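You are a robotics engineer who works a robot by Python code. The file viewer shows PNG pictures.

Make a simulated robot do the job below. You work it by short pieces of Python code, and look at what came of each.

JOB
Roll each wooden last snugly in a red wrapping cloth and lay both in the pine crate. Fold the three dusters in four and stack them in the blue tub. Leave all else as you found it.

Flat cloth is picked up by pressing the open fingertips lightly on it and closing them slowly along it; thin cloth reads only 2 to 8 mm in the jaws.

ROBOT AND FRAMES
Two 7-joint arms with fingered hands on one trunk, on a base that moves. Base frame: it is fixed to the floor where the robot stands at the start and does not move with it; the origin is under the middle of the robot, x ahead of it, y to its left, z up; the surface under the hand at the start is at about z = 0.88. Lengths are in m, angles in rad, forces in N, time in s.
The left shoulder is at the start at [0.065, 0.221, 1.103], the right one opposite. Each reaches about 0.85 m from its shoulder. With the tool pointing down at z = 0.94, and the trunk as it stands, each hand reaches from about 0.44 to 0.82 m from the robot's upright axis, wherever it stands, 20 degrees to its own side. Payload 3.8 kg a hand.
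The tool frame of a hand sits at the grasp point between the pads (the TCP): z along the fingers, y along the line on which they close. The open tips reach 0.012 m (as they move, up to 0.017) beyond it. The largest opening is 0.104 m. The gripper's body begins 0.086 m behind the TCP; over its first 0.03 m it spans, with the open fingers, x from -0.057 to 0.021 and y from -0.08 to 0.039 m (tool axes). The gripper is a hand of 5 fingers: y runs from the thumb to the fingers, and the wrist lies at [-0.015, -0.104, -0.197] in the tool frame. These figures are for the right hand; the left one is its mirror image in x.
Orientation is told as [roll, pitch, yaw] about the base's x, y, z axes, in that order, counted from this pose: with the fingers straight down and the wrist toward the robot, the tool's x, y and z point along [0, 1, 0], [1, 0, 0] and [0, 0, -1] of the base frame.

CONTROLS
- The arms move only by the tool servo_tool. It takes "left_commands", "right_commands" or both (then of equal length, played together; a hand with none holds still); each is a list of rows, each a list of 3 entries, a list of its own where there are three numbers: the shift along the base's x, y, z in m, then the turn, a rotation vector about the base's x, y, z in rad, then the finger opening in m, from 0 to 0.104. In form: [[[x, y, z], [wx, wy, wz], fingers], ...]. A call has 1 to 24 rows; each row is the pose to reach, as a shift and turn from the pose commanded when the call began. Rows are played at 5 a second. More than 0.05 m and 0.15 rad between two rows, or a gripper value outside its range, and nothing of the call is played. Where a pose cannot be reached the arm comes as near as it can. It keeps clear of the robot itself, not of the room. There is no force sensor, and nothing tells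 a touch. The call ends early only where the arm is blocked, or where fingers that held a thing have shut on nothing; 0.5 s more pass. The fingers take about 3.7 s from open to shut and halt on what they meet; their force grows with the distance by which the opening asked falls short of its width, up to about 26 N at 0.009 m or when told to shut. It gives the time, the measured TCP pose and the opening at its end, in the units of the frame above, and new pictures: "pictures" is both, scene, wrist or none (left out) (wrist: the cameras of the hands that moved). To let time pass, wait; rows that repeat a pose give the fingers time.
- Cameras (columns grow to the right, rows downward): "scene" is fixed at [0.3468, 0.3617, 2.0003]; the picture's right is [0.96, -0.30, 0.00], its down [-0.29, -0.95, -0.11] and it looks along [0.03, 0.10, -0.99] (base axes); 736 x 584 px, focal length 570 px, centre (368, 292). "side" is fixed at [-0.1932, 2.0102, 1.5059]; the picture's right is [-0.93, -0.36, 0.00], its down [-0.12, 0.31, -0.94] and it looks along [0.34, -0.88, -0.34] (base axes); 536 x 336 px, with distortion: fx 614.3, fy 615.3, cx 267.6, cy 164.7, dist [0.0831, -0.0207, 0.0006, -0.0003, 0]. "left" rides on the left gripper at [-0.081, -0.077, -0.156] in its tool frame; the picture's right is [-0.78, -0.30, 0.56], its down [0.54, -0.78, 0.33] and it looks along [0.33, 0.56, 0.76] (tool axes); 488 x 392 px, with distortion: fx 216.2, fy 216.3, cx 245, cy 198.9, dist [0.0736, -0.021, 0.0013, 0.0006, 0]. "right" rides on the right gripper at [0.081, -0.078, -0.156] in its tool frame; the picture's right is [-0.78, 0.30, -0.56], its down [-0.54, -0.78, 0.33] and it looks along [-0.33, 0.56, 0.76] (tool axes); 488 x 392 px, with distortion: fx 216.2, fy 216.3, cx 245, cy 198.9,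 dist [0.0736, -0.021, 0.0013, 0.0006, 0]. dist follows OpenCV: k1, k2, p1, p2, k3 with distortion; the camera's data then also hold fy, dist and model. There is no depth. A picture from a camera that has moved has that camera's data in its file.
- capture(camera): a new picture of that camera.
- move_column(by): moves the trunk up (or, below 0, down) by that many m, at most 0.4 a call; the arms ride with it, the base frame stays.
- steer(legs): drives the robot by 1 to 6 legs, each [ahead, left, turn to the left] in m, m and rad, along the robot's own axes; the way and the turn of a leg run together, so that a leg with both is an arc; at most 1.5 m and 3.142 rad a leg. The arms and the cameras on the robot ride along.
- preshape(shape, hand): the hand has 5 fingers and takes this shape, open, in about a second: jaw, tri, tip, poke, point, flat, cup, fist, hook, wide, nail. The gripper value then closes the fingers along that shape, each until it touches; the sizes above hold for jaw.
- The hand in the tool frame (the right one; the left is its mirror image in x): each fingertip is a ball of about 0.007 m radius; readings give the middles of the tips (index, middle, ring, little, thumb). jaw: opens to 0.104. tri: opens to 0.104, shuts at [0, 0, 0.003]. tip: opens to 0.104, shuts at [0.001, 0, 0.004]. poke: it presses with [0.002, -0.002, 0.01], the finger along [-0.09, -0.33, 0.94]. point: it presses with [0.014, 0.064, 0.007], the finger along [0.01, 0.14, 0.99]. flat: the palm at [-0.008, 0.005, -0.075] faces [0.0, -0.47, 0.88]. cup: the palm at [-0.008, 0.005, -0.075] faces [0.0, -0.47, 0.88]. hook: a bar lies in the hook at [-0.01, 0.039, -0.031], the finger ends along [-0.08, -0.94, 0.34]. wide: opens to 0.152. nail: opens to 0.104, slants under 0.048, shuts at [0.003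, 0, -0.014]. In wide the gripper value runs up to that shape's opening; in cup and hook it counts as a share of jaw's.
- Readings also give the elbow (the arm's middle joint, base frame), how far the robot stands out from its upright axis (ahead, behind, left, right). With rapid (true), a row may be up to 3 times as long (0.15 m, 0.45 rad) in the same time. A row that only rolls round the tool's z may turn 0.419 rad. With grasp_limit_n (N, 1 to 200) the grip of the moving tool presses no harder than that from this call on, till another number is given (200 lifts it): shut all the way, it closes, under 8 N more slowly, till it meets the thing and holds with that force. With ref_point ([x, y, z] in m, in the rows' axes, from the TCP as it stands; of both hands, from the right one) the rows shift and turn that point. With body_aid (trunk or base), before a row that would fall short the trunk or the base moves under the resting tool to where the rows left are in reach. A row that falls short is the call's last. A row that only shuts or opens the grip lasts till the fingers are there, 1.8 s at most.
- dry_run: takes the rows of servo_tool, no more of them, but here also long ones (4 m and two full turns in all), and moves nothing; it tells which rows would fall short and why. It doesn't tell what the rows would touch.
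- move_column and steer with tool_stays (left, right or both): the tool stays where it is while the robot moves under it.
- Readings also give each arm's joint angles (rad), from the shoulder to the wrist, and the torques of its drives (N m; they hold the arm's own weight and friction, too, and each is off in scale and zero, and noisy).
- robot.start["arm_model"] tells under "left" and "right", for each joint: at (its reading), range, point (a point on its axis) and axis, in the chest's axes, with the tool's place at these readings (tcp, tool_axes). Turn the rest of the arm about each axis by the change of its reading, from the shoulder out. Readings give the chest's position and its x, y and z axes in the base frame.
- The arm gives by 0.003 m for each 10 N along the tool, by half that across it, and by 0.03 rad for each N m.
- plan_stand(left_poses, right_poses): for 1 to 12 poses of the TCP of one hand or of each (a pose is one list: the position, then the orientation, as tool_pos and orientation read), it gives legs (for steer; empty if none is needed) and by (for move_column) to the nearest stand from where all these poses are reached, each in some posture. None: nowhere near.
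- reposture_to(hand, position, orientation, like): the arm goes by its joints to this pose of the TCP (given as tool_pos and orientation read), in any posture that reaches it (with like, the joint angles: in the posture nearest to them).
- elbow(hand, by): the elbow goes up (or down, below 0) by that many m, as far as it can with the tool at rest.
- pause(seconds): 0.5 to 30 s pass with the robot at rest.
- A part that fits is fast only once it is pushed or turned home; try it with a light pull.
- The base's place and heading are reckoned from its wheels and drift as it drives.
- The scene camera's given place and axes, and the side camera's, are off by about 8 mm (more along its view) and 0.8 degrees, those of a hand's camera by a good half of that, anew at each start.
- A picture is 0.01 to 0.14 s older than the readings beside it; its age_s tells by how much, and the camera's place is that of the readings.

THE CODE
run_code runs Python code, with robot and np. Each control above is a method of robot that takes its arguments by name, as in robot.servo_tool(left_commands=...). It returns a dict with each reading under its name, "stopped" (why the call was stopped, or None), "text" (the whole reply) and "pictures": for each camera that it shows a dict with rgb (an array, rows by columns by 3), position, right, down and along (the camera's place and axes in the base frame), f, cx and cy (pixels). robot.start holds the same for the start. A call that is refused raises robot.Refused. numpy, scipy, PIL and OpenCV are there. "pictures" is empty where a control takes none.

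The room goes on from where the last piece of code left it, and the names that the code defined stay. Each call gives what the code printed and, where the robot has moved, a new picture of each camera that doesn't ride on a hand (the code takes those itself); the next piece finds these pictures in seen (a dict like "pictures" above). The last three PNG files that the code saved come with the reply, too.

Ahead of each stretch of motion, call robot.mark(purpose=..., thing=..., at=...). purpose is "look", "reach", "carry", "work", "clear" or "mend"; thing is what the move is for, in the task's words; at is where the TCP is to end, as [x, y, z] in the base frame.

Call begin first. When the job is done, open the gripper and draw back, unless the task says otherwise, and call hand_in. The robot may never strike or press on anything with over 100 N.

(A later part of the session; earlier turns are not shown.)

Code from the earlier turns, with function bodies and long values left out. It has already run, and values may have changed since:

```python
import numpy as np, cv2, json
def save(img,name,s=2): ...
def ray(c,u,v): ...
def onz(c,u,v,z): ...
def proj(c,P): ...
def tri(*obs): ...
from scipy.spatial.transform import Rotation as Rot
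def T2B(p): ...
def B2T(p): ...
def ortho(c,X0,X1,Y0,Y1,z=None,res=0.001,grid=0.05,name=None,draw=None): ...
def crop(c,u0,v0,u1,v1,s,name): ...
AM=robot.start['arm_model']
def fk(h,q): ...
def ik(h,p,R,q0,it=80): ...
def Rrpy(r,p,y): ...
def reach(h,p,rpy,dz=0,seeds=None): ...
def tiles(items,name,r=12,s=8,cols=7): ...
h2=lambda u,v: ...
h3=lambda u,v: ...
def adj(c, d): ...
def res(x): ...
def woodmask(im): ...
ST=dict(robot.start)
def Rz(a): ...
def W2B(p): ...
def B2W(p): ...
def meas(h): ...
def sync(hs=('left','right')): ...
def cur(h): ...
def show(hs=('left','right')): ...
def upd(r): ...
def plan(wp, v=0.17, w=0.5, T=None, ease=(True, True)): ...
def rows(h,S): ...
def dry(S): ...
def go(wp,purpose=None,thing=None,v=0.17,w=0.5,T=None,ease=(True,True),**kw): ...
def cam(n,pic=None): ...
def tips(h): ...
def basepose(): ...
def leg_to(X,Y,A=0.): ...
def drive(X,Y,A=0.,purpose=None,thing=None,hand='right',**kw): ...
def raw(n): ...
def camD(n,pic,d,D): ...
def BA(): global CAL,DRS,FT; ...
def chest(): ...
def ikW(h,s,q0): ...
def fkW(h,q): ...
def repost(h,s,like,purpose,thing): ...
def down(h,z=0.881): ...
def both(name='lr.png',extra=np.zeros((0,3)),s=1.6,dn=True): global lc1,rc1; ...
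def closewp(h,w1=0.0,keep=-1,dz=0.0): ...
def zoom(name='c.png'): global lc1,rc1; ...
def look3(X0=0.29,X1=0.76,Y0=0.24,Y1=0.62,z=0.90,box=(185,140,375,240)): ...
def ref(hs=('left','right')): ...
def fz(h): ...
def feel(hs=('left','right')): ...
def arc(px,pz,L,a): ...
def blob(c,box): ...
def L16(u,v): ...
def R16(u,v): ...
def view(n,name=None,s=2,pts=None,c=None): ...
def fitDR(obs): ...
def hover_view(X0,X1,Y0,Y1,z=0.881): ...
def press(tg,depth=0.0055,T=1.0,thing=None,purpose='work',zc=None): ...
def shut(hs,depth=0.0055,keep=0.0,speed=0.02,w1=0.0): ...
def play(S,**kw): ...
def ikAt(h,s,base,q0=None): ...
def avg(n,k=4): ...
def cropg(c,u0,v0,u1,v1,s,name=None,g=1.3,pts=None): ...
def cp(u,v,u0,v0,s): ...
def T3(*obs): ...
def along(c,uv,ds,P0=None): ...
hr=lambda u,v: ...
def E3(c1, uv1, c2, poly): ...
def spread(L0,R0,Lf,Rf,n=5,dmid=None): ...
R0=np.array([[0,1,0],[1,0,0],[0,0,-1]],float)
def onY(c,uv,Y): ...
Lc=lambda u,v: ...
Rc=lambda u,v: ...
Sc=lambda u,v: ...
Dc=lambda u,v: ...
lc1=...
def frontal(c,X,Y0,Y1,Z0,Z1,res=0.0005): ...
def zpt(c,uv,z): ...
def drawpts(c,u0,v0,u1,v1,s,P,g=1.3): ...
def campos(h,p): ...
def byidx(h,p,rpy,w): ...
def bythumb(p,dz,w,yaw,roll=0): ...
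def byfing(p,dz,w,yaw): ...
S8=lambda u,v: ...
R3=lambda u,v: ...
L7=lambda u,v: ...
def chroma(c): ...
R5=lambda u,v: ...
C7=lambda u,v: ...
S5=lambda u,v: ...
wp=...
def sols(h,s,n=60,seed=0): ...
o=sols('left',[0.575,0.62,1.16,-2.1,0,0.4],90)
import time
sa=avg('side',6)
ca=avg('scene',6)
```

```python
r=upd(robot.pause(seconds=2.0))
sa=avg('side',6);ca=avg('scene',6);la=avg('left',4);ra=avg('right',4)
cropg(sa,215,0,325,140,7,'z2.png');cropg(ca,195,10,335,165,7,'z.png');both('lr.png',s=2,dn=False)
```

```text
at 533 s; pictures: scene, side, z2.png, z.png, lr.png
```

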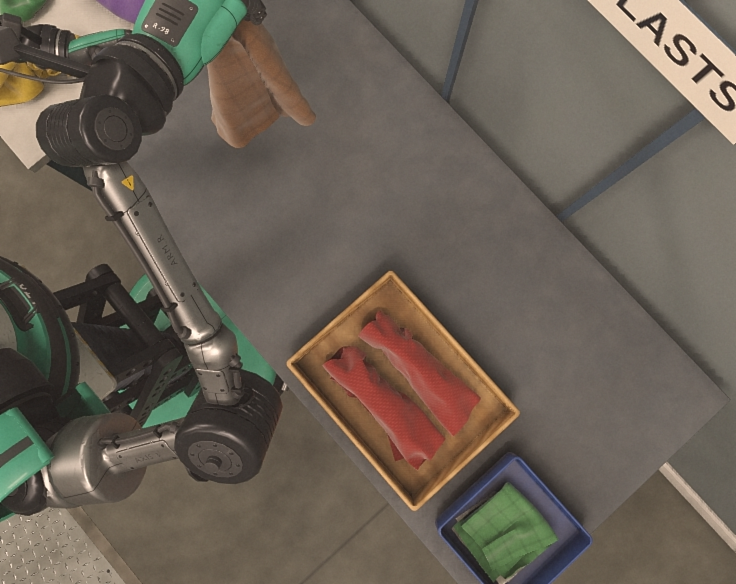

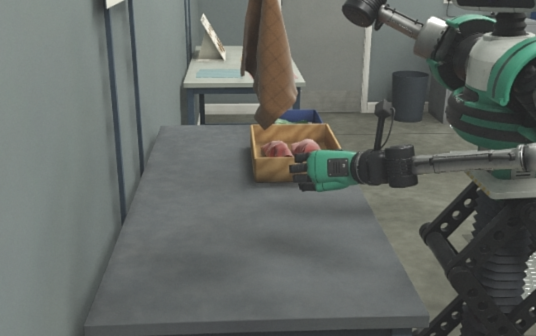

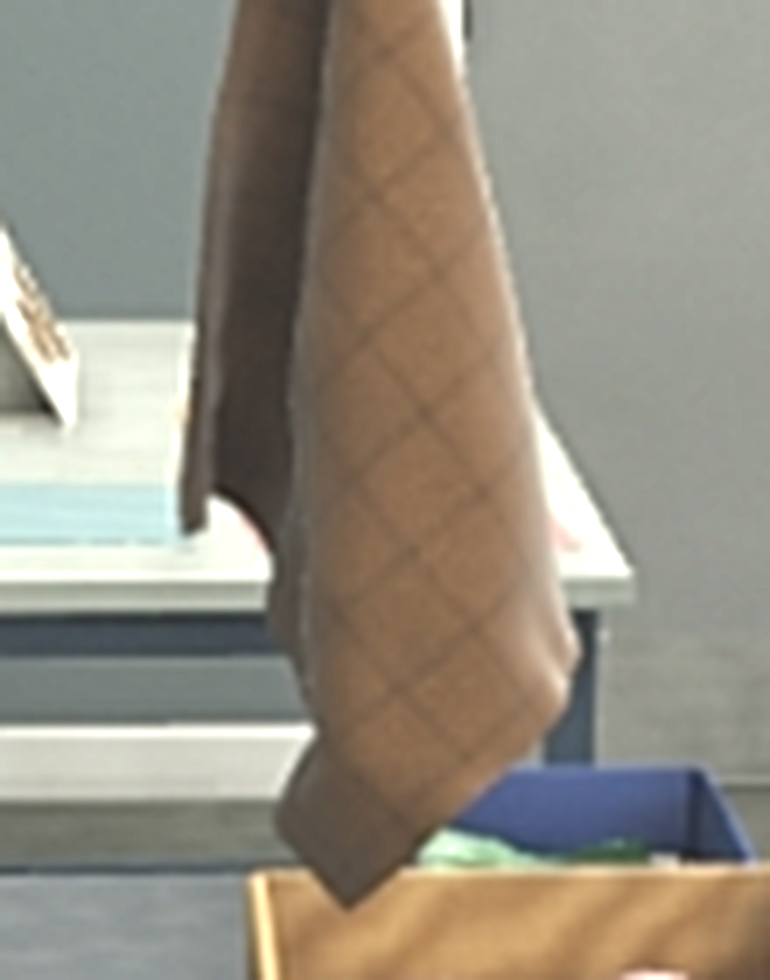

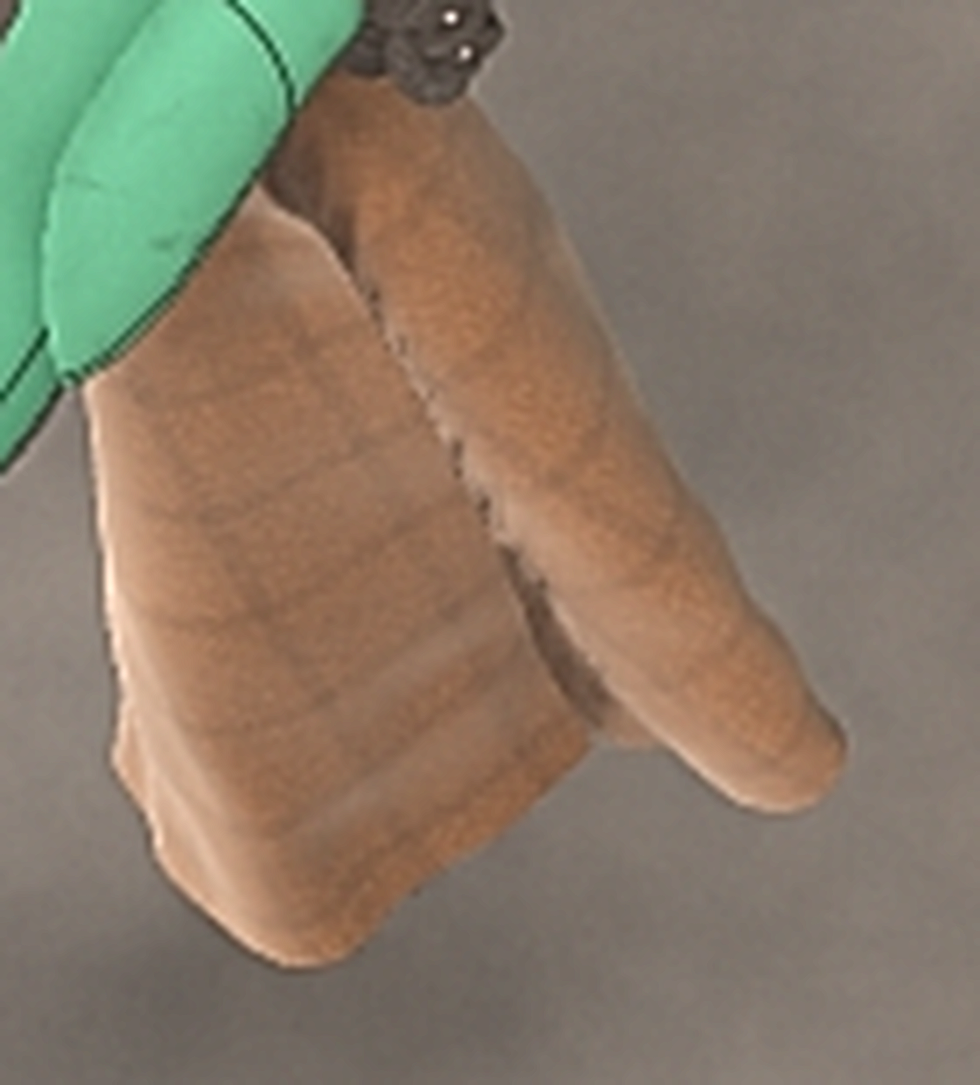

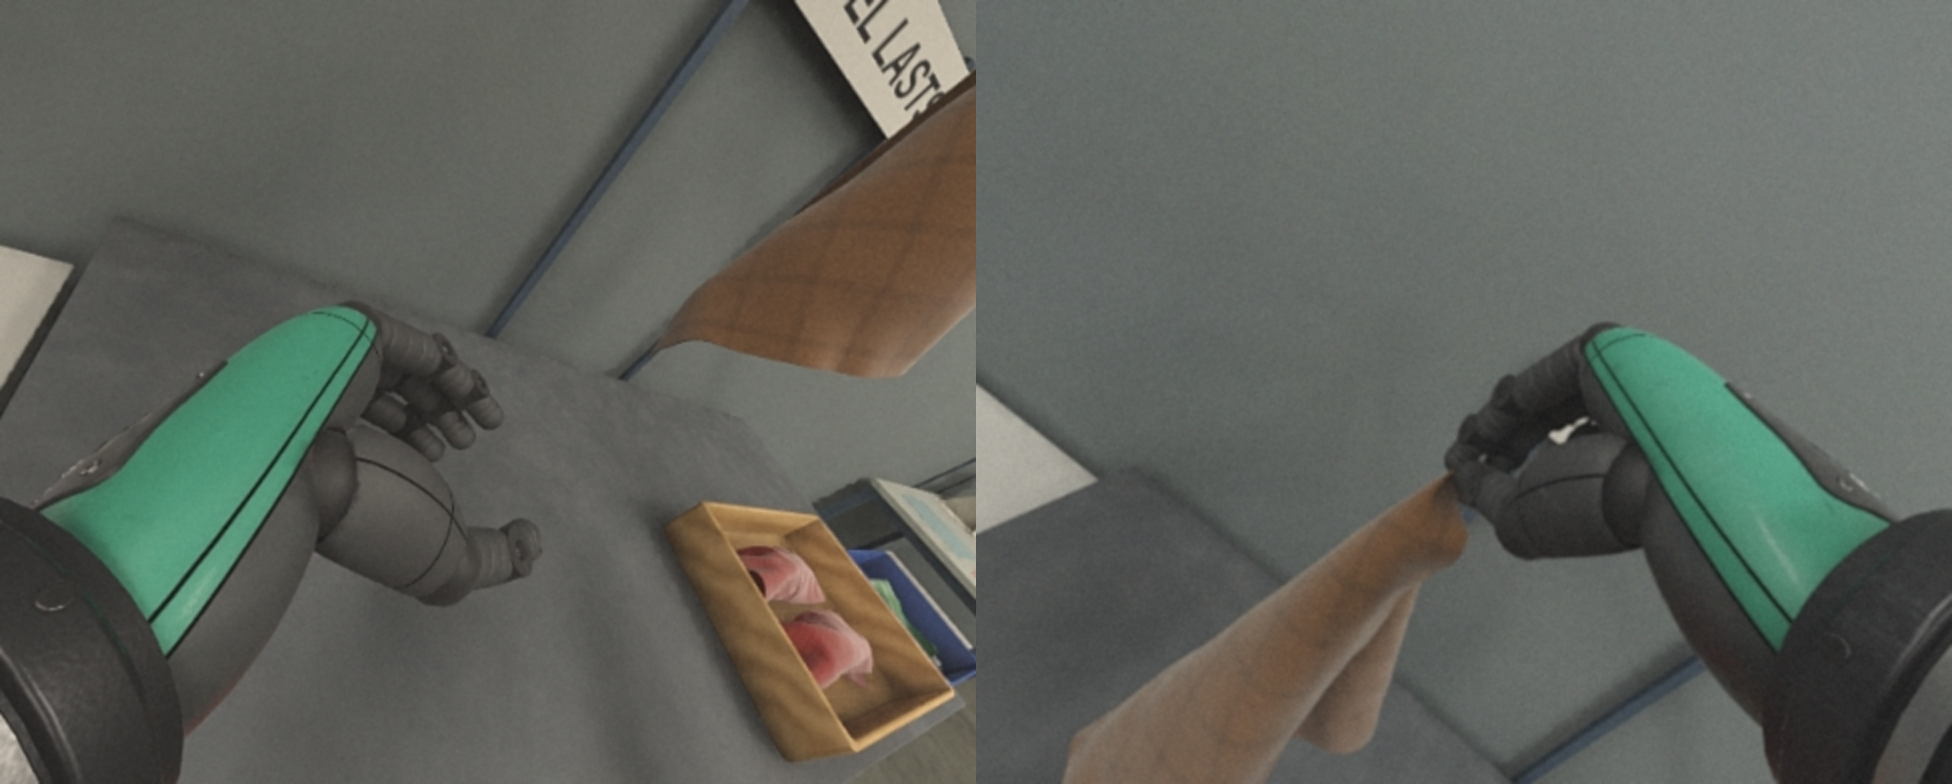

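```python
print('D',T3((la,h2(662,348)),(sa,cp(348,910,215,0,7))))
PG=[0.55,0.665,1.09,-2.1,0,0.3]
q0=np.array(ST['left_joint angles']);q1,e=ikW('left',PG,[0.8,1.15,-1.2,2.0,1.8,0.8,1.05]);print(q1.round(2),e)
cp_,ca_=chest()
for f in np.linspace(0,1,7):
    p,Rm,pts,_=fk('left',q0+(q1-q0)*f);print((cp_+ca_@p).round(3),Rot.from_matrix(ca_@Rm@R0.T).as_euler('xyz').round(2),(cp_+ca_@pts[3]).round(2),(cp_+ca_@pts[5]).round(2))
```

```text
D (array([0.5873, 0.6124, 1.1389]), array([0.0077, 0.0077]))
[ 0.73  0.94 -1.33  1.8   1.38  0.84  1.46] 0.00013172015686128388
[0.495 0.751 1.107] [-1.21 -0.02  0.12] [0.09 1.08 1.25] [0.37 0.93 1.16]
[0.531 0.756 1.08 ] [-1.25  0.02  0.27] [0.11 1.08 1.22] [0.38 0.91 1.13]
[0.561 0.754 1.064] [-1.34  0.04  0.39] [0.13 1.07 1.2 ] [0.39 0.9  1.1 ]
[0.581 0.745 1.06 ] [-1.48  0.04  0.47] [0.15 1.06 1.18] [0.4  0.87 1.07]
[0.588 0.726 1.065] [-1.66  0.04  0.48] [0.17 1.05 1.15] [0.4  0.85 1.04]
[0.578 0.698 1.076] [-1.88  0.03  0.43] [0.18 1.03 1.13] [0.4  0.82 1.01]
[0.55  0.665 1.09 ] [-2.1  0.   0.3] [0.2  1.01 1.11] [0.4  0.79 0.98]
at 533 s; pictures: none, as the robot has not moved
```

```python
repost('left',PG,[0.75,0.95,-1.3,1.85,1.6,0.8,1.2],'reach','brown duster')
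sa=avg('side',2);both('lr.png',s=2,dn=False);la=lc1;show(['left'])
cropg(sa,225,60,325,160,9,'z2.png');cropg(la,200,110,400,290,5,'z.png',g=1.6);
```

```text
Traceback (most recent call last):
  File "code209", line 1, in <module>
    repost('left',PG,[0.75,0.95,-1.3,1.85,1.6,0.8,1.2],'reach','brown duster')
    ~~~~~~^^^^^^^^^^^^^^^^^^^^^^^^^^^^^^^^^^^^^^^^^^^^^^^^^^^^^^^^^^^^^^^^^^^^
  File "code19", line 4, in repost
    r=upd(robot.reposture_to(hand=h,position=p,orientation=[s[3],s[4],s[5]+TH-DR[2]],like=list(map(float,like))));sync([h]);print(r['stopped'])
          ~~~~~~~~~~~~~~~~~~^^^^^^^^^^^^^^^^^^^^^^^^^^^^^^^^^^^^^^^^^^^^^^^^^^^^^^^^^^^^^^^^^^^^^^^^^^^^^^^^^^^^
Refused: it found no way there; nothing moved
at 533 s; pictures: scene, side
```

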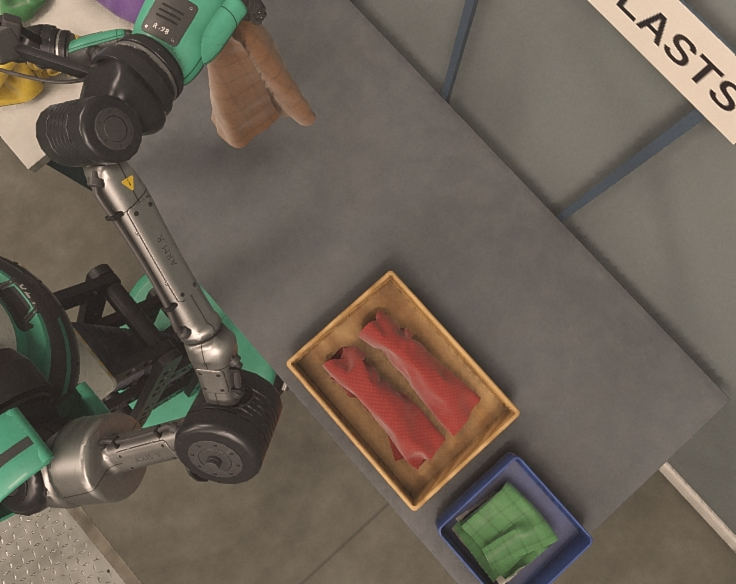

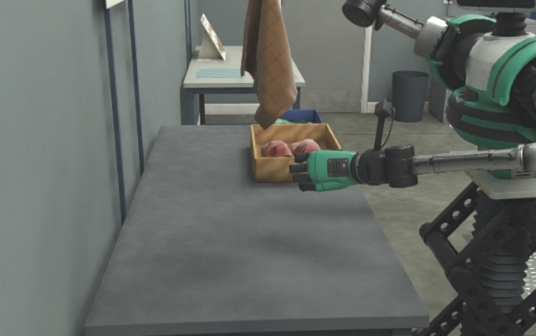

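```python
def jpath(h,qs,n=6):
    out=[]
    for a,b in zip(qs[:-1],qs[1:]):
        for f in np.linspace(0,1,n+1)[1:]:
            p,Rm,_=fkW(h,a+(b-a)*f);out.append(list(p)+list(Rot.from_matrix(Rm@R0.T).as_euler('xyz')))
    return out
for PGt in ([0.55,0.665,1.09,-2.1,0,0.3],[0.55,0.665,1.10,-1.9,0,0.3]):
    q1,e=ikW('left',PGt,[0.8,1.15,-1.2,2.0,1.8,0.8,1.05])
    wp={'left':jpath('left',[q0,q1])};S=plan(wp,v=0.12,w=0.5);r=dry(S)
S=plan({'left':[[0.55,0.665,1.09,-2.1,0,0.3]]},v=0.12,w=0.5);r=dry(S)
```

```text
DRY 12 every row is in reach
left fingertips at the last pose, as now bent (base frame): [[0.228, 0.832, 1.097], [0.234, 0.825, 1.082], [0.238, 0.822, 1.065], [0.238, 0.826, 1.046], [0.187, 0.792, 1.091]]
DRY 9 every row is in reach
left fingertips at the last pose, as now bent (base frame): [[0.229, 0.831, 1.107], [0.233, 0.826, 1.09], [0.235, 0.826, 1.073], [0.232, 0.832, 1.055], [0.187, 0.792, 1.101]]
DRY 10 every row is in reach
left fingertips at the last pose, as now bent (base frame): [[0.228, 0.832, 1.097], [0.234, 0.825, 1.082], [0.238, 0.822, 1.065], [0.238, 0.826, 1.046], [0.187, 0.792, 1.091]]
at 533 s; pictures: scene, side
```

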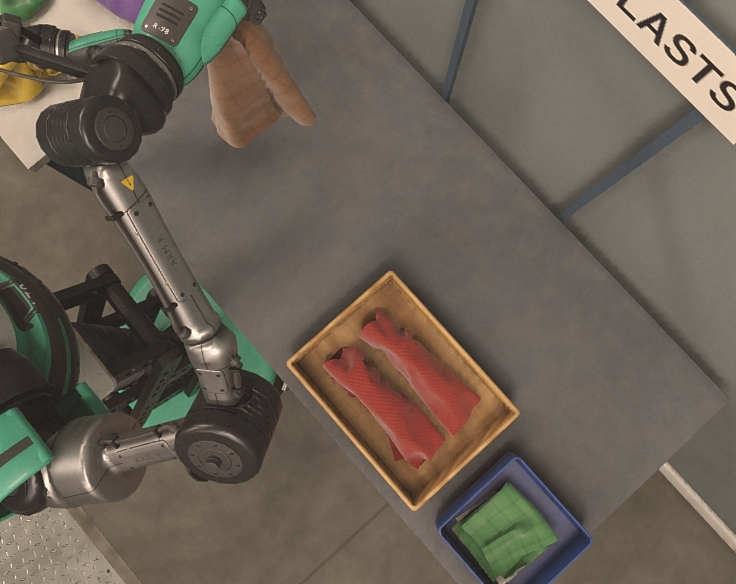

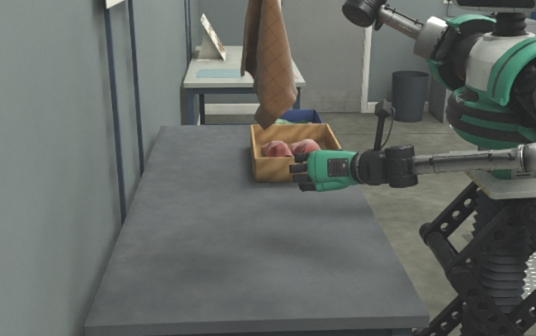

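```python
q1,e=ikW('left',PG,[0.8,1.15,-1.2,2.0,1.8,0.8,1.05])
wp={'left':jpath('left',[q0,q1])};S=plan(wp,v=0.1,w=0.4);r=dry(S)
if 'every row' in r['text']:
    go(wp,'reach','brown duster',v=0.1,w=0.4)
sa=avg('side',2);both('lr.png',s=2,dn=False);la=lc1;show(['left'])
cropg(sa,225,60,325,160,9,'z2.png');cropg(la,200,110,400,290,5,'z.png',g=1.6);
```

```text
DRY 15 every row is in reach
left fingertips at the last pose, as now bent (base frame): [[0.228, 0.832, 1.097], [0.234, 0.825, 1.082], [0.238, 0.822, 1.065], [0.238, 0.826, 1.046], [0.187, 0.792, 1.091]]
t 536.4 stopped None base [-0.2184, 0.5194, 0.429] chest [-0.2285, 0.5147, 1.2549]
left [ 0.5501  0.6645  1.0891 -2.096   0.002   0.2998] cmd [ 0.55    0.6649  1.0901 -2.0998  0.0002  0.3002  0.0424] w 0.0424 
   q [0.429, 0.857, -0.955, 1.801, 1.161, 0.66, 1.534] tau [11.2, 3.58, 6.17, 4.83, -0.32, 0.93, -0.05] elb [0.1619 0.998  1.0652]
at 536 s; pictures: scene, side, lr.png, z2.png, z.png
```

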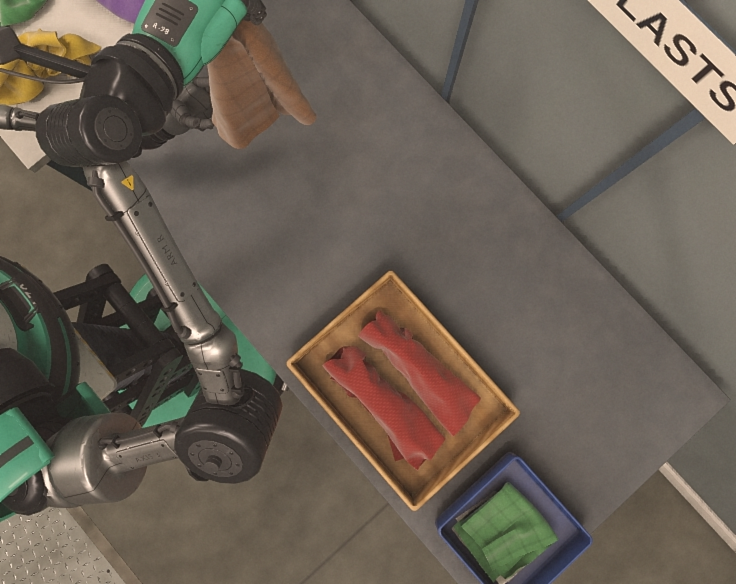

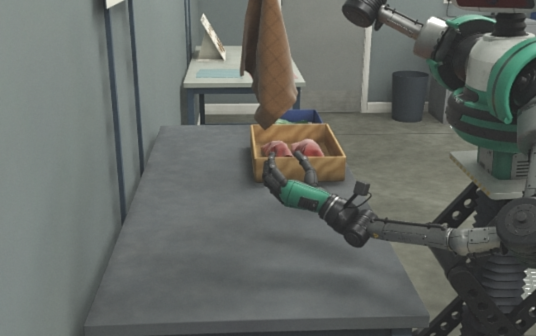

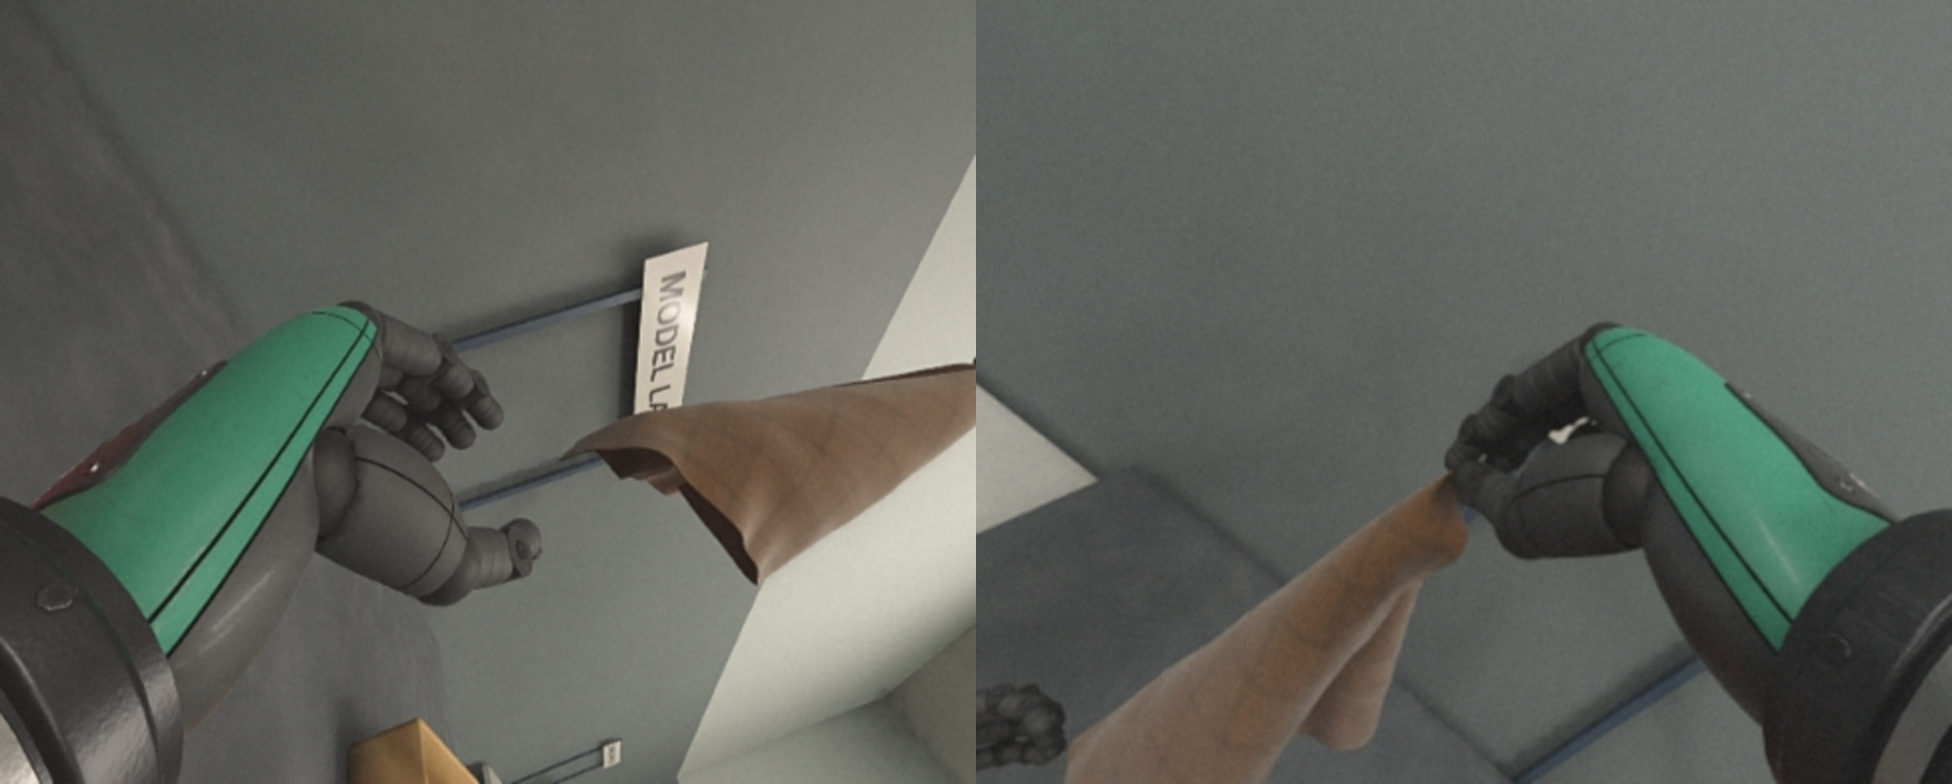

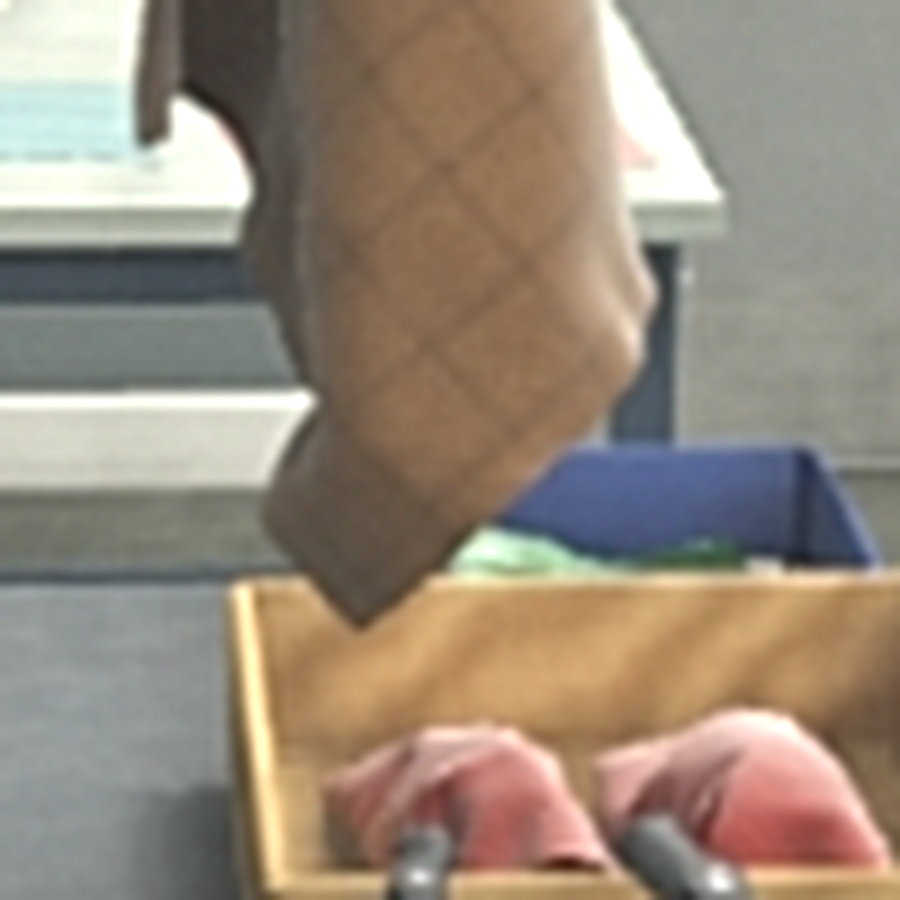

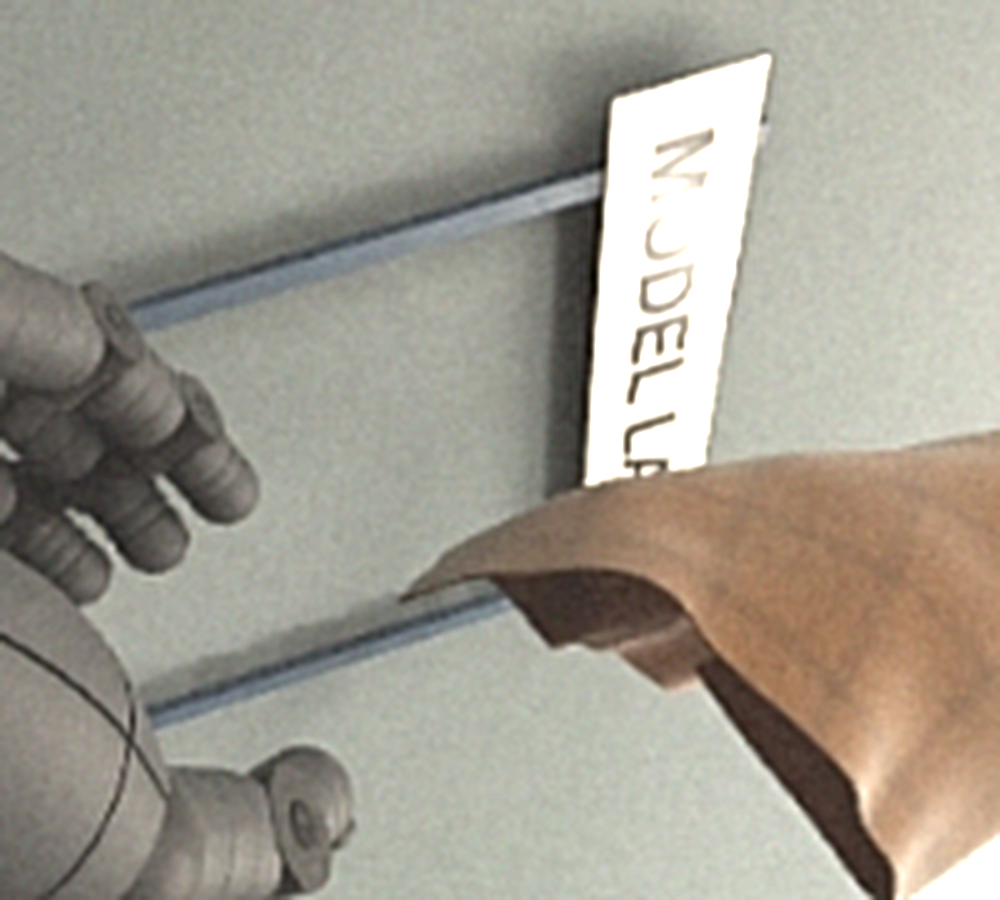

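```python
print(show.__doc__)
show()
la=avg('left',4); sa=avg('side',6); sc=avg('scene',3); ra=avg('right',3)
```

```text
None
t 536.4 stopped None base [-0.2184, 0.5194, 0.429] chest [-0.2285, 0.5147, 1.2549]
left [ 0.5501  0.6645  1.0891 -2.096   0.002   0.2998] cmd [ 0.55    0.6649  1.0901 -2.0998  0.0002  0.3002  0.0424] w 0.0424 
   q [0.429, 0.857, -0.955, 1.801, 1.161, 0.66, 1.534] tau [11.2, 3.58, 6.17, 4.83, -0.32, 0.93, -0.05] elb [0.1619 0.998  1.0652]
right [ 0.5906  0.5473  1.4608  0.104  -0.529   0.3278] cmd [ 0.5905  0.5473  1.4609  0.104  -0.529   0.3278  0.    ] w 0.0014 
   q [2.0, 0.529, -1.079, 1.527, 1.194, -1.3, 0.726] tau [16.06, -0.1, 6.01, -0.95, -0.72, 1.17, -0.08] elb [0.3128 0.2263 1.365 ]
at 536 s; pictures: none, as the robot has not moved
```

```python
D=np.array([[0.587,0.61,1.135]])
tl=tips('left');print(tl.round(4))
cropg(la,130,40,400,300,3,'a.png',g=1.4,pts=np.r_[D,tl[[0,1,4]]])
cropg(sa,190,0,330,170,6,'b.png',g=1.4,pts=np.r_[D,tl[[0,1,4]]])
uv=proj(sc,T2B(D))[0];print(uv)
u,v=int(uv[0]),int(uv[1])
cropg(sc,u-110,max(0,v-130),u+110,v+90,4,'c.png',g=1.3,pts=np.r_[D,tl[[0,1,4]]])
```

```text
[[0.5771 0.6718 1.0959]
 [0.5797 0.6641 1.0819]
 [0.5821 0.6594 1.0648]
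 [0.5818 0.6628 1.046 ]
 [0.5237 0.6537 1.091 ]]
[251.8261 102.7394]
at 536 s; pictures: a.png, b.png, c.png
```

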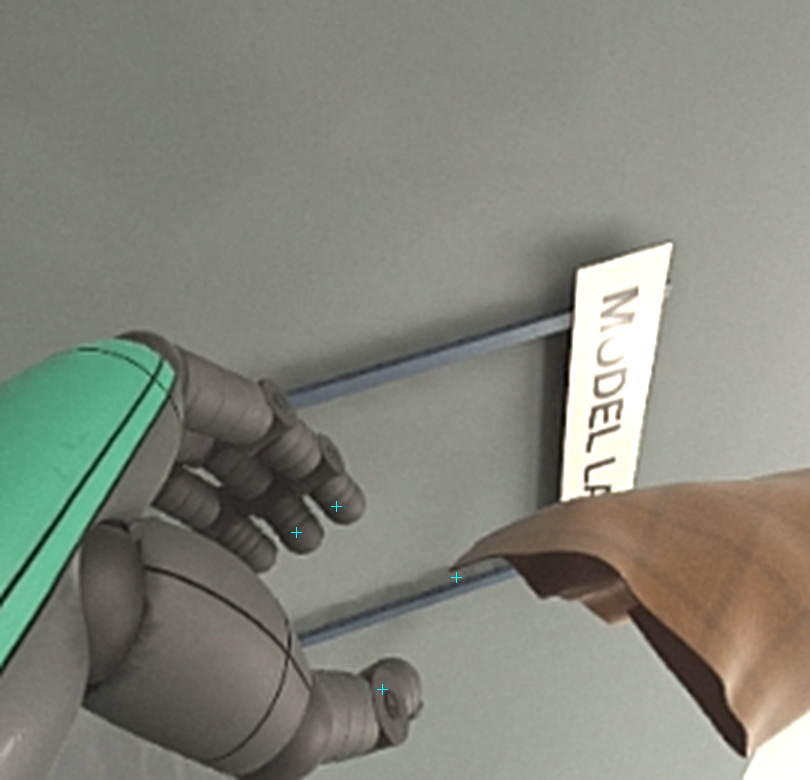

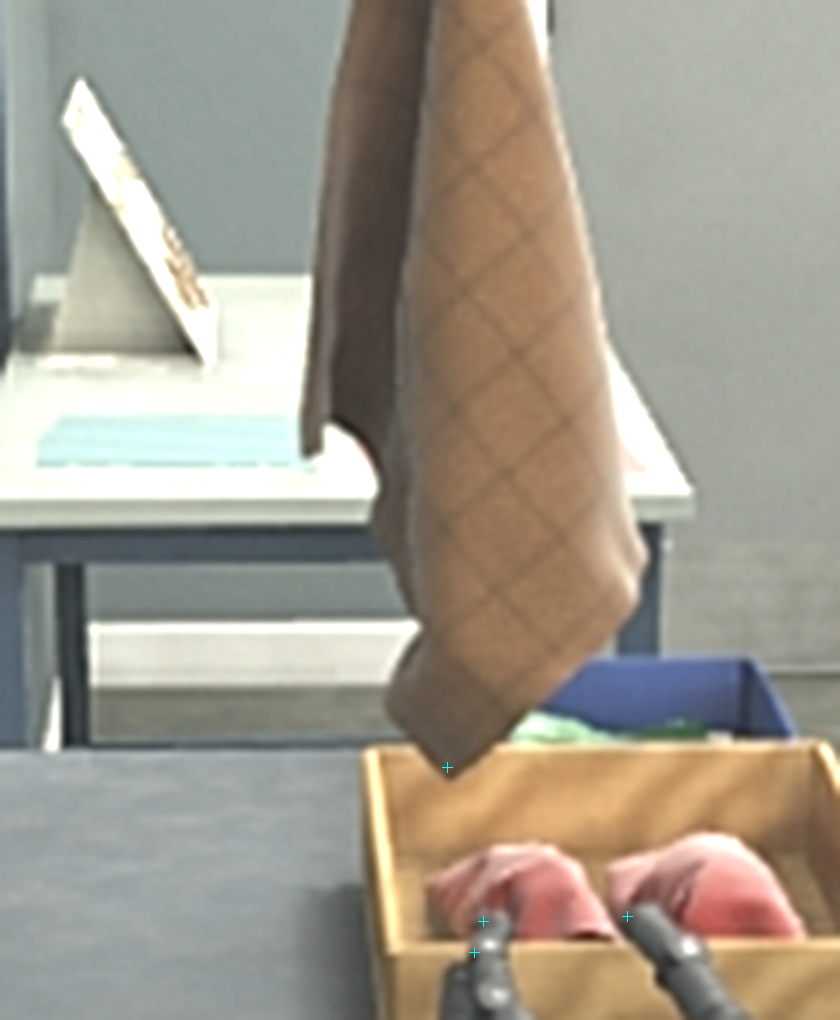

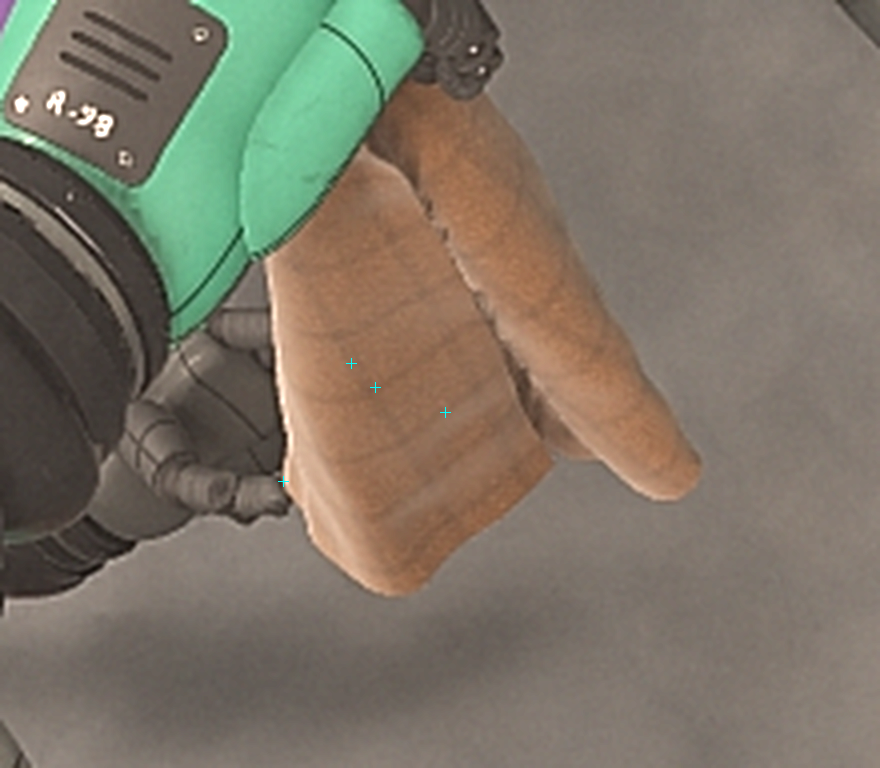

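```python
A=lambda u,v:cp(u,v,130,40,3);B=lambda u,v:cp(u,v,190,0,6)
print('D',T3((la,A(452,568)),(sa,B(450,781))))
def curve(P,n=60):
    P=np.array(P,float);d=np.r_[0,np.cumsum(np.linalg.norm(np.diff(P,axis=0),axis=1))];t=np.linspace(0,d[-1],n);return np.c_[np.interp(t,d,P[:,0]),np.interp(t,d,P[:,1])]
near=curve([(452,568),(475,561),(500,555),(560,552),(600,557),(635,597),(690,650),(728,690),(750,755)],200)
far=curve([(452,568),(475,561),(505,560),(545,598),(560,598),(590,605),(615,623)],200)
for uv in [(470,765),(500,737),(530,708),(570,668),(610,630),(638,592)]:
    R_=[T3((la,A(*p)),(sa,B(*uv))) for p in near];i=np.argmin([np.max(np.abs(r[1])) for r in R_]);print('near',uv,near[i].round(),R_[i])
for uv in [(435,765),(415,745),(390,715),(390,685),(420,625)]:
    R_=[T3((la,A(*p)),(sa,B(*uv))) for p in far];i=np.argmin([np.max(np.abs(r[1])) for r in R_]);print('far',uv,far[i].round(),R_[i])
print(B2T(la['position']),B2T(sa['position']))
```

```text
D (array([0.586 , 0.6177, 1.1327]), array([0.0007, 0.0007]))
near (470, 765) [475. 561.] (array([0.5794, 0.6247, 1.1401]), array([0.0001, 0.0001]))
near (500, 737) [521. 554.] (array([0.5691, 0.6328, 1.1528]), array([0.0001, 0.0001]))
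near (530, 708) [570. 553.] (array([0.5588, 0.6378, 1.1648]), array([0.0001, 0.0001]))
near (570, 668) [629. 590.] (array([0.544 , 0.6295, 1.1771]), array([0.0001, 0.0001]))
near (610, 630) [687. 647.] (array([0.5284, 0.6149, 1.1874]), array([0.0001, 0.0001]))
near (638, 592) [732. 701.] (array([0.5168, 0.5968, 1.1969]), array([0.0001, 0.0001]))
far (435, 765) [455. 567.] (array([0.5915, 0.6107, 1.1362]), array([0., 0.]))
far (415, 745) [461. 565.] (array([0.5985, 0.6023, 1.1414]), array([0.0001, 0.0001]))
far (390, 715) [473. 561.] (array([0.6073, 0.5918, 1.15  ]), array([0.0001, 0.0001]))
far (390, 685) [497. 560.] (array([0.6072, 0.5881, 1.1605]), array([0., 0.]))
far (420, 625) [548. 598.] (array([0.5952, 0.5678, 1.1781]), array([0., 0.]))
[0.4261 0.8038 1.0824] [0.6532 1.9116 1.5099]
at 536 s; pictures: none, as the robot has not moved
```

```python
print([j['range'] for j in AM['left']['joints']] if 'joints' in AM['left'] else AM['left'].keys())
print([k for k in ST.keys()])
qL=np.array(ST['left_joints']) if 'left_joints' in ST else None
print(qL)
```

```text
dict_keys(['at', 'range', 'point', 'axis', 'slides', 'tcp', 'tool_axes'])
['stopped', 'text', 'time', 'left_tool_pos', 'left_orientation', 'left_width', 'left_shape', 'left_fingertips', 'left_joint angles', 'left_joint torques', 'left_elbow', 'right_tool_pos', 'right_orientation', 'right_width', 'right_shape', 'right_fingertips', 'right_joint angles', 'right_joint torques', 'right_elbow', 'trunk travel left (down, up)', 'robot x, y, heading', 'stands out', 'chest position', 'chest axes', 'pictures', 'arm_model', "right joints allow a turn about the tool's z of", "left joints allow a turn about the tool's z of", 'stopped in row 2 (right hand)', 'stopped in row 4 (right hand)', 'left hand out of reach, approached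 as far as the arm can', 'stopped in leg 1']
None
at 536 s; pictures: none, as the robot has not moved
```

```python
np.set_printoptions(linewidth=200,suppress=True,precision=3)
qL=np.array(ST['left_joint angles']);qR=np.array(ST['right_joint angles'])
print(np.array(AM['left']['range']).T)
for yaw in (0.4,0.6,0.8):
  for roll in (-2.1,-1.9):
    q,e=ikW('left',[0.585,0.614,1.157,roll,0,yaw],qL);print(yaw,roll,q,round(e,4))
for s in ([0.56,0.62,1.30,-0.1,-0.25,0],[0.56,0.62,1.30,-0.3,-0.3,0.4],[0.56,0.62,1.30,-0.5,-0.3,-0.4]):
    S_=sols('left',s,40);print(s);print(S_[::max(1,len(S_)//8)])
```

```text
[[-1.152 -0.401 -2.566  0.035 -2.862 -2.007 -3.002]
 [ 2.967  2.566  2.566  2.513  2.862  2.007  3.002]]
0.4 -2.1 [ 0.419  0.605 -0.759  1.86   1.485  0.432  1.028] 0.0001
0.4 -1.9 [ 0.441  0.697 -0.734  1.967  2.04   0.324  0.452] 0.0005
0.6 -2.1 [ 0.319  0.462 -0.694  1.896  1.649  0.532  0.636] 0.0002
0.6 -1.9 [ 0.369  0.582 -0.717  2.02   2.152  0.536  0.147] 0.0004
0.8 -2.1 [ 0.282  0.336 -0.698  1.89   1.662  0.696  0.417] 0.0001
0.8 -1.9 [ 0.315  0.431 -0.714  2.025  2.081  0.729 -0.01 ] 0.0001
[0.56, 0.62, 1.3, -0.1, -0.25, 0]
[[ 1.346  0.23  -0.593  1.838  0.521 -1.967  0.794  0.353  0.844  1.2  ]
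 [ 1.896  0.619 -1.262  1.839  1.111 -1.55   1.186  0.31   0.94   1.332]
 [ 2.489  0.605 -1.936  1.839  1.472 -1.132  1.308  0.241  0.936  1.442]
 [-1.112  2.497  1.728  1.84   1.195 -1.459  1.227  0.296  0.945  1.358]
 [-0.687  2.526  1.245  1.84   1.449 -1.158  1.305  0.245  0.939  1.436]
 [ 1.401  0.304 -0.667  1.839 -2.522  1.924 -2.274  0.351  0.863  1.215]
 [ 2.269  0.65  -1.684  1.84  -1.805  1.295 -1.864  0.269  0.946  1.402]
 [ 2.918  0.324 -2.452  1.839 -1.253  0.709 -1.892  0.166  0.868  1.52 ]
 [-0.687  2.526  1.246  1.84  -1.692  1.159 -1.837  0.245  0.939  1.436]]
[0.56, 0.62, 1.3, -0.3, -0.3, 0.4]
[[ 1.492  0.375 -0.851  1.905  0.564 -1.967  1.353  0.348  0.88   1.238]
 [ 1.528  0.403 -0.892  1.906  0.61  -1.946  1.39   0.346  0.887  1.247]
 [ 1.995  0.593 -1.398  1.905  1.017 -1.649  1.675  0.306  0.932  1.353]
 [ 2.414  0.574 -1.846  1.905  1.271 -1.362  1.805  0.256  0.928  1.434]
 [ 2.923  0.28  -2.405  1.905  1.663 -0.874  1.861  0.165  0.854  1.524]
 [ 2.923  0.28  -2.405  1.905  1.664 -0.873  1.86   0.164  0.854  1.524]
 [ 1.493  0.376 -0.852  1.905 -2.576  1.967 -1.788  0.348  0.88   1.238]
 [ 1.6    0.452 -0.97   1.905 -2.449  1.902 -1.69   0.342  0.899  1.265]
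 [ 1.73   0.52  -1.113  1.906 -2.324  1.819 -1.598  0.332  0.915  1.296]
 [ 2.258  0.6   -1.679  1.905 -1.963  1.475 -1.378  0.277  0.934  1.405]
 [ 2.922  0.281 -2.404  1.905 -1.479  0.875 -1.281  0.165  0.855  1.523]]
[0.56, 0.62, 1.3, -0.5, -0.3, -0.4]
[[ 1.083  0.144 -0.149  1.798  0.896 -1.734  0.426  0.333  0.831  1.131]
 [ 1.332  0.68  -0.67   1.799  1.369 -1.259  0.647  0.303  0.963  1.208]
 [ 1.467  0.784 -0.861  1.798  1.48  -1.131  0.667  0.291  0.984  1.239]
 [ 1.478  0.791 -0.876  1.799  1.488 -1.121  0.668  0.29   0.985  1.241]
 [ 2.544  0.814 -2.209  1.799  2.313 -0.503  0.384  0.213  0.989  1.417]
 [-1.112  2.216  1.574  1.799  1.825 -0.779  0.632  0.25   1.009  1.333]
 [-1.1    2.216  1.559  1.799  1.832 -0.772  0.631  0.249  1.009  1.335]
 [-0.576  2.339  0.904  1.799  2.35  -0.491  0.359  0.211  0.987  1.421]
 [-0.396  2.474  0.651  1.8    2.811 -0.398  0.021  0.192  0.959  1.46 ]
 [ 1.083  0.158 -0.159  1.8   -2.233  1.724 -2.707  0.332  0.835  1.131]
 [ 1.297  0.644 -0.618  1.799 -1.807  1.299 -2.504  0.307  0.955  1.2  ]
 [ 1.461  0.781 -0.853  1.798 -1.666  1.136 -2.476  0.291  0.983  1.238]
 [ 1.549  0.828 -0.971  1.798 -1.604  1.066 -2.471  0.284  0.992  1.255]
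 [ 2.645  0.754 -2.345  1.799 -0.63   0.447 -2.896  0.203  0.977  1.437]]
at 536 s; pictures: none, as the robot has not moved
```

```python
Pp=[0.585,0.614,1.157,-2.1,0,0.55]
qp,e=ikW('left',Pp,qL);print(qp,e)
qf,e=ikW('left',[0.56,0.64,1.30,-0.25,-0.3,0.0],np.array([1.5,0.6,-0.9,1.8,1.1,-1.5,0.9]));print(qf,e)
J=np.array(jpath('left',[qp,qf],8));print(J)
```

```text
[ 0.336  0.495 -0.7    1.891  1.624  0.497  0.714] 0.00016164396966018033
[ 1.554  0.664 -0.896  1.949  0.959 -1.574  1.105] 0.00022339343508608904
[[ 0.571  0.559  1.203 -1.98  -0.178  0.316]
 [ 0.552  0.516  1.227 -1.77  -0.307  0.094]
 [ 0.537  0.492  1.236 -1.499 -0.368 -0.105]
 [ 0.531  0.486  1.235 -1.205 -0.366 -0.248]
 [ 0.535  0.501  1.234 -0.92  -0.327 -0.309]
 [ 0.546  0.534  1.242 -0.659 -0.286 -0.281]
 [ 0.557  0.582  1.264 -0.432 -0.272 -0.172]
 [ 0.56   0.64   1.3   -0.25  -0.3   -0.   ]]
at 536 s; pictures: none, as the robot has not moved
```

```python
from scipy.optimize import least_squares
def wpath(h,qa,qb,pos,n):
    out=[];Q=[]
    for f in np.linspace(0,1,n+1)[1:]:
        q0=qa+(qb-qa)*f;p=pos(f)
        r=least_squares(lambda x:np.r_[(fkW(h,np.r_[x,q0[4:]])[0]-p)*100,(x-q0[:4])*0.5],q0[:4])
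        q=np.r_[r.x,q0[4:]];pp,Rm,_=fkW(h,q);out.append(list(pp)+list(Rot.from_matrix(Rm@R0.T).as_euler('xyz')));Q.append(q)
    return np.array(out),np.array(Q)
pa=np.array(Pp[:3]);pb=np.array([0.56,0.64,1.30])
J,Q=wpath('left',qp,qf,lambda f:pa+(pb-pa)*f+np.array([0,-0.03,0])*np.sin(np.pi*f),16)
print(np.c_[J,Q])
Sx={'left':np.array([[0.563,0.645,1.125,-2.1,0,0.45,0.042],Pp+[0.042]]+[list(j)+[0.042] for j in J])}
r=dry(Sx)
```

```text
[[ 0.583  0.61   1.166 -2.013 -0.092  0.467  0.37   0.558 -0.678  1.904  1.582  0.367  0.739]
 [ 0.582  0.606  1.175 -1.907 -0.176  0.382  0.417  0.619 -0.662  1.915  1.541  0.238  0.763]
 [ 0.58   0.602  1.184 -1.785 -0.25   0.293  0.478  0.678 -0.653  1.926  1.499  0.108  0.788]
 [ 0.579  0.599  1.193 -1.65  -0.31   0.204  0.552  0.73  -0.652  1.935  1.458 -0.021  0.812]
 [ 0.577  0.597  1.202 -1.507 -0.355  0.116  0.635  0.774 -0.658  1.944  1.416 -0.151  0.837]
 [ 0.576  0.596  1.211 -1.361 -0.383  0.036  0.724  0.807 -0.67   1.953  1.375 -0.28   0.861]
 [ 0.574  0.596  1.22  -1.219 -0.397 -0.033  0.816  0.829 -0.685  1.961  1.333 -0.409  0.885]
 [ 0.573  0.597  1.229 -1.082 -0.399 -0.088  0.908  0.84  -0.703  1.969  1.292 -0.539  0.91 ]
 [ 0.571  0.599  1.237 -0.952 -0.393 -0.129  0.999  0.842 -0.722  1.977  1.25  -0.668  0.934]
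 [ 0.569  0.603  1.246 -0.83  -0.382 -0.154  1.088  0.837 -0.742  1.984  1.209 -0.798  0.959]
 [ 0.568  0.607  1.255 -0.716 -0.368 -0.163  1.174  0.824 -0.764  1.989  1.167 -0.927  0.983]
 [ 0.566  0.612  1.264 -0.608 -0.353 -0.158  1.258  0.804 -0.788  1.991  1.125 -1.057  1.007]
 [ 0.565  0.618  1.273 -0.508 -0.338 -0.138  1.338  0.778 -0.813  1.99   1.084 -1.186  1.032]
 [ 0.563  0.625  1.282 -0.415 -0.324 -0.105  1.414  0.746 -0.839  1.983  1.042 -1.316  1.056]
 [ 0.562  0.633  1.291 -0.329 -0.312 -0.059  1.486  0.708 -0.867  1.97   1.001 -1.445  1.081]
 [ 0.56   0.64   1.3   -0.251 -0.3    0.     1.554  0.663 -0.896  1.948  0.959 -1.574  1.105]]
DRY 18 every row is in reach
left fingertips at the last pose, as now bent (base frame): [[0.254, 0.8, 1.306], [0.249, 0.816, 1.302], [0.242, 0.832, 1.302], [0.235, 0.848, 1.31], [0.202, 0.783, 1.288]]
at 536 s; pictures: scene, side
```

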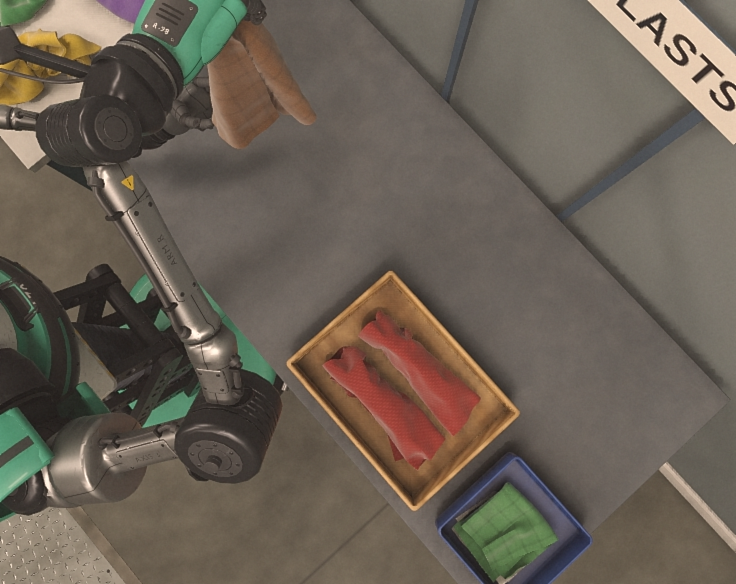

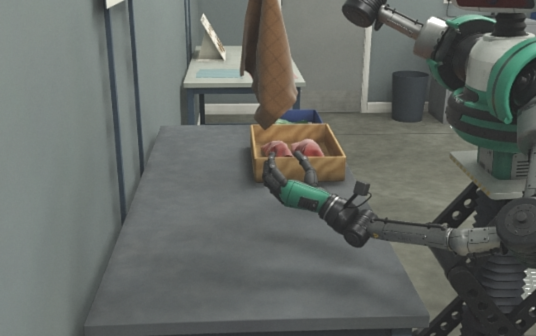

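```python
ok=go({'left':[[0.568,0.64,1.122,-2.1,0,0.45,0.042],Pp+[0.036]]},'reach','brown duster',v=0.1)
show()
la=avg('left',3); sa=avg('side',5)
tl=tips('left');print(tl.round(4))
cropg(la,150,110,350,310,4,'a.png',g=1.4,pts=tl[[0,1,4]])
cropg(sa,210,50,320,170,8,'b.png',g=1.4,pts=tl[[0,1,4]])
```

```text
t 537.9 stopped None base [-0.2184, 0.5194, 0.429] chest [-0.2284, 0.5147, 1.2558]
left [ 0.585  0.613  1.156 -2.098  0.002  0.545] cmd [ 0.585  0.614  1.157 -2.1    0.     0.55   0.036] w 0.0367 
   q [0.365, 0.522, -0.738, 1.888, 1.646, 0.525, 0.724] tau [10.69, 0.79, 5.43, 6.59, -0.46, 0.39, -0.05] elb [0.171 0.921 1.011]
right [ 0.591  0.547  1.461  0.105 -0.527  0.328] cmd [ 0.591  0.547  1.461  0.104 -0.529  0.328  0.   ] w 0.0014 
   q [1.997, 0.531, -1.079, 1.529, 1.192, -1.3, 0.728] tau [16.14, -0.61, 5.8, -0.51, -0.68, 1.19, -0.09] elb [0.313 0.225 1.366]
[[0.606 0.626 1.163]
 [0.612 0.619 1.149]
 [0.615 0.614 1.132]
 [0.615 0.619 1.112]
 [0.565 0.598 1.157]]
at 538 s; pictures: scene, side, a.png, b.png
```

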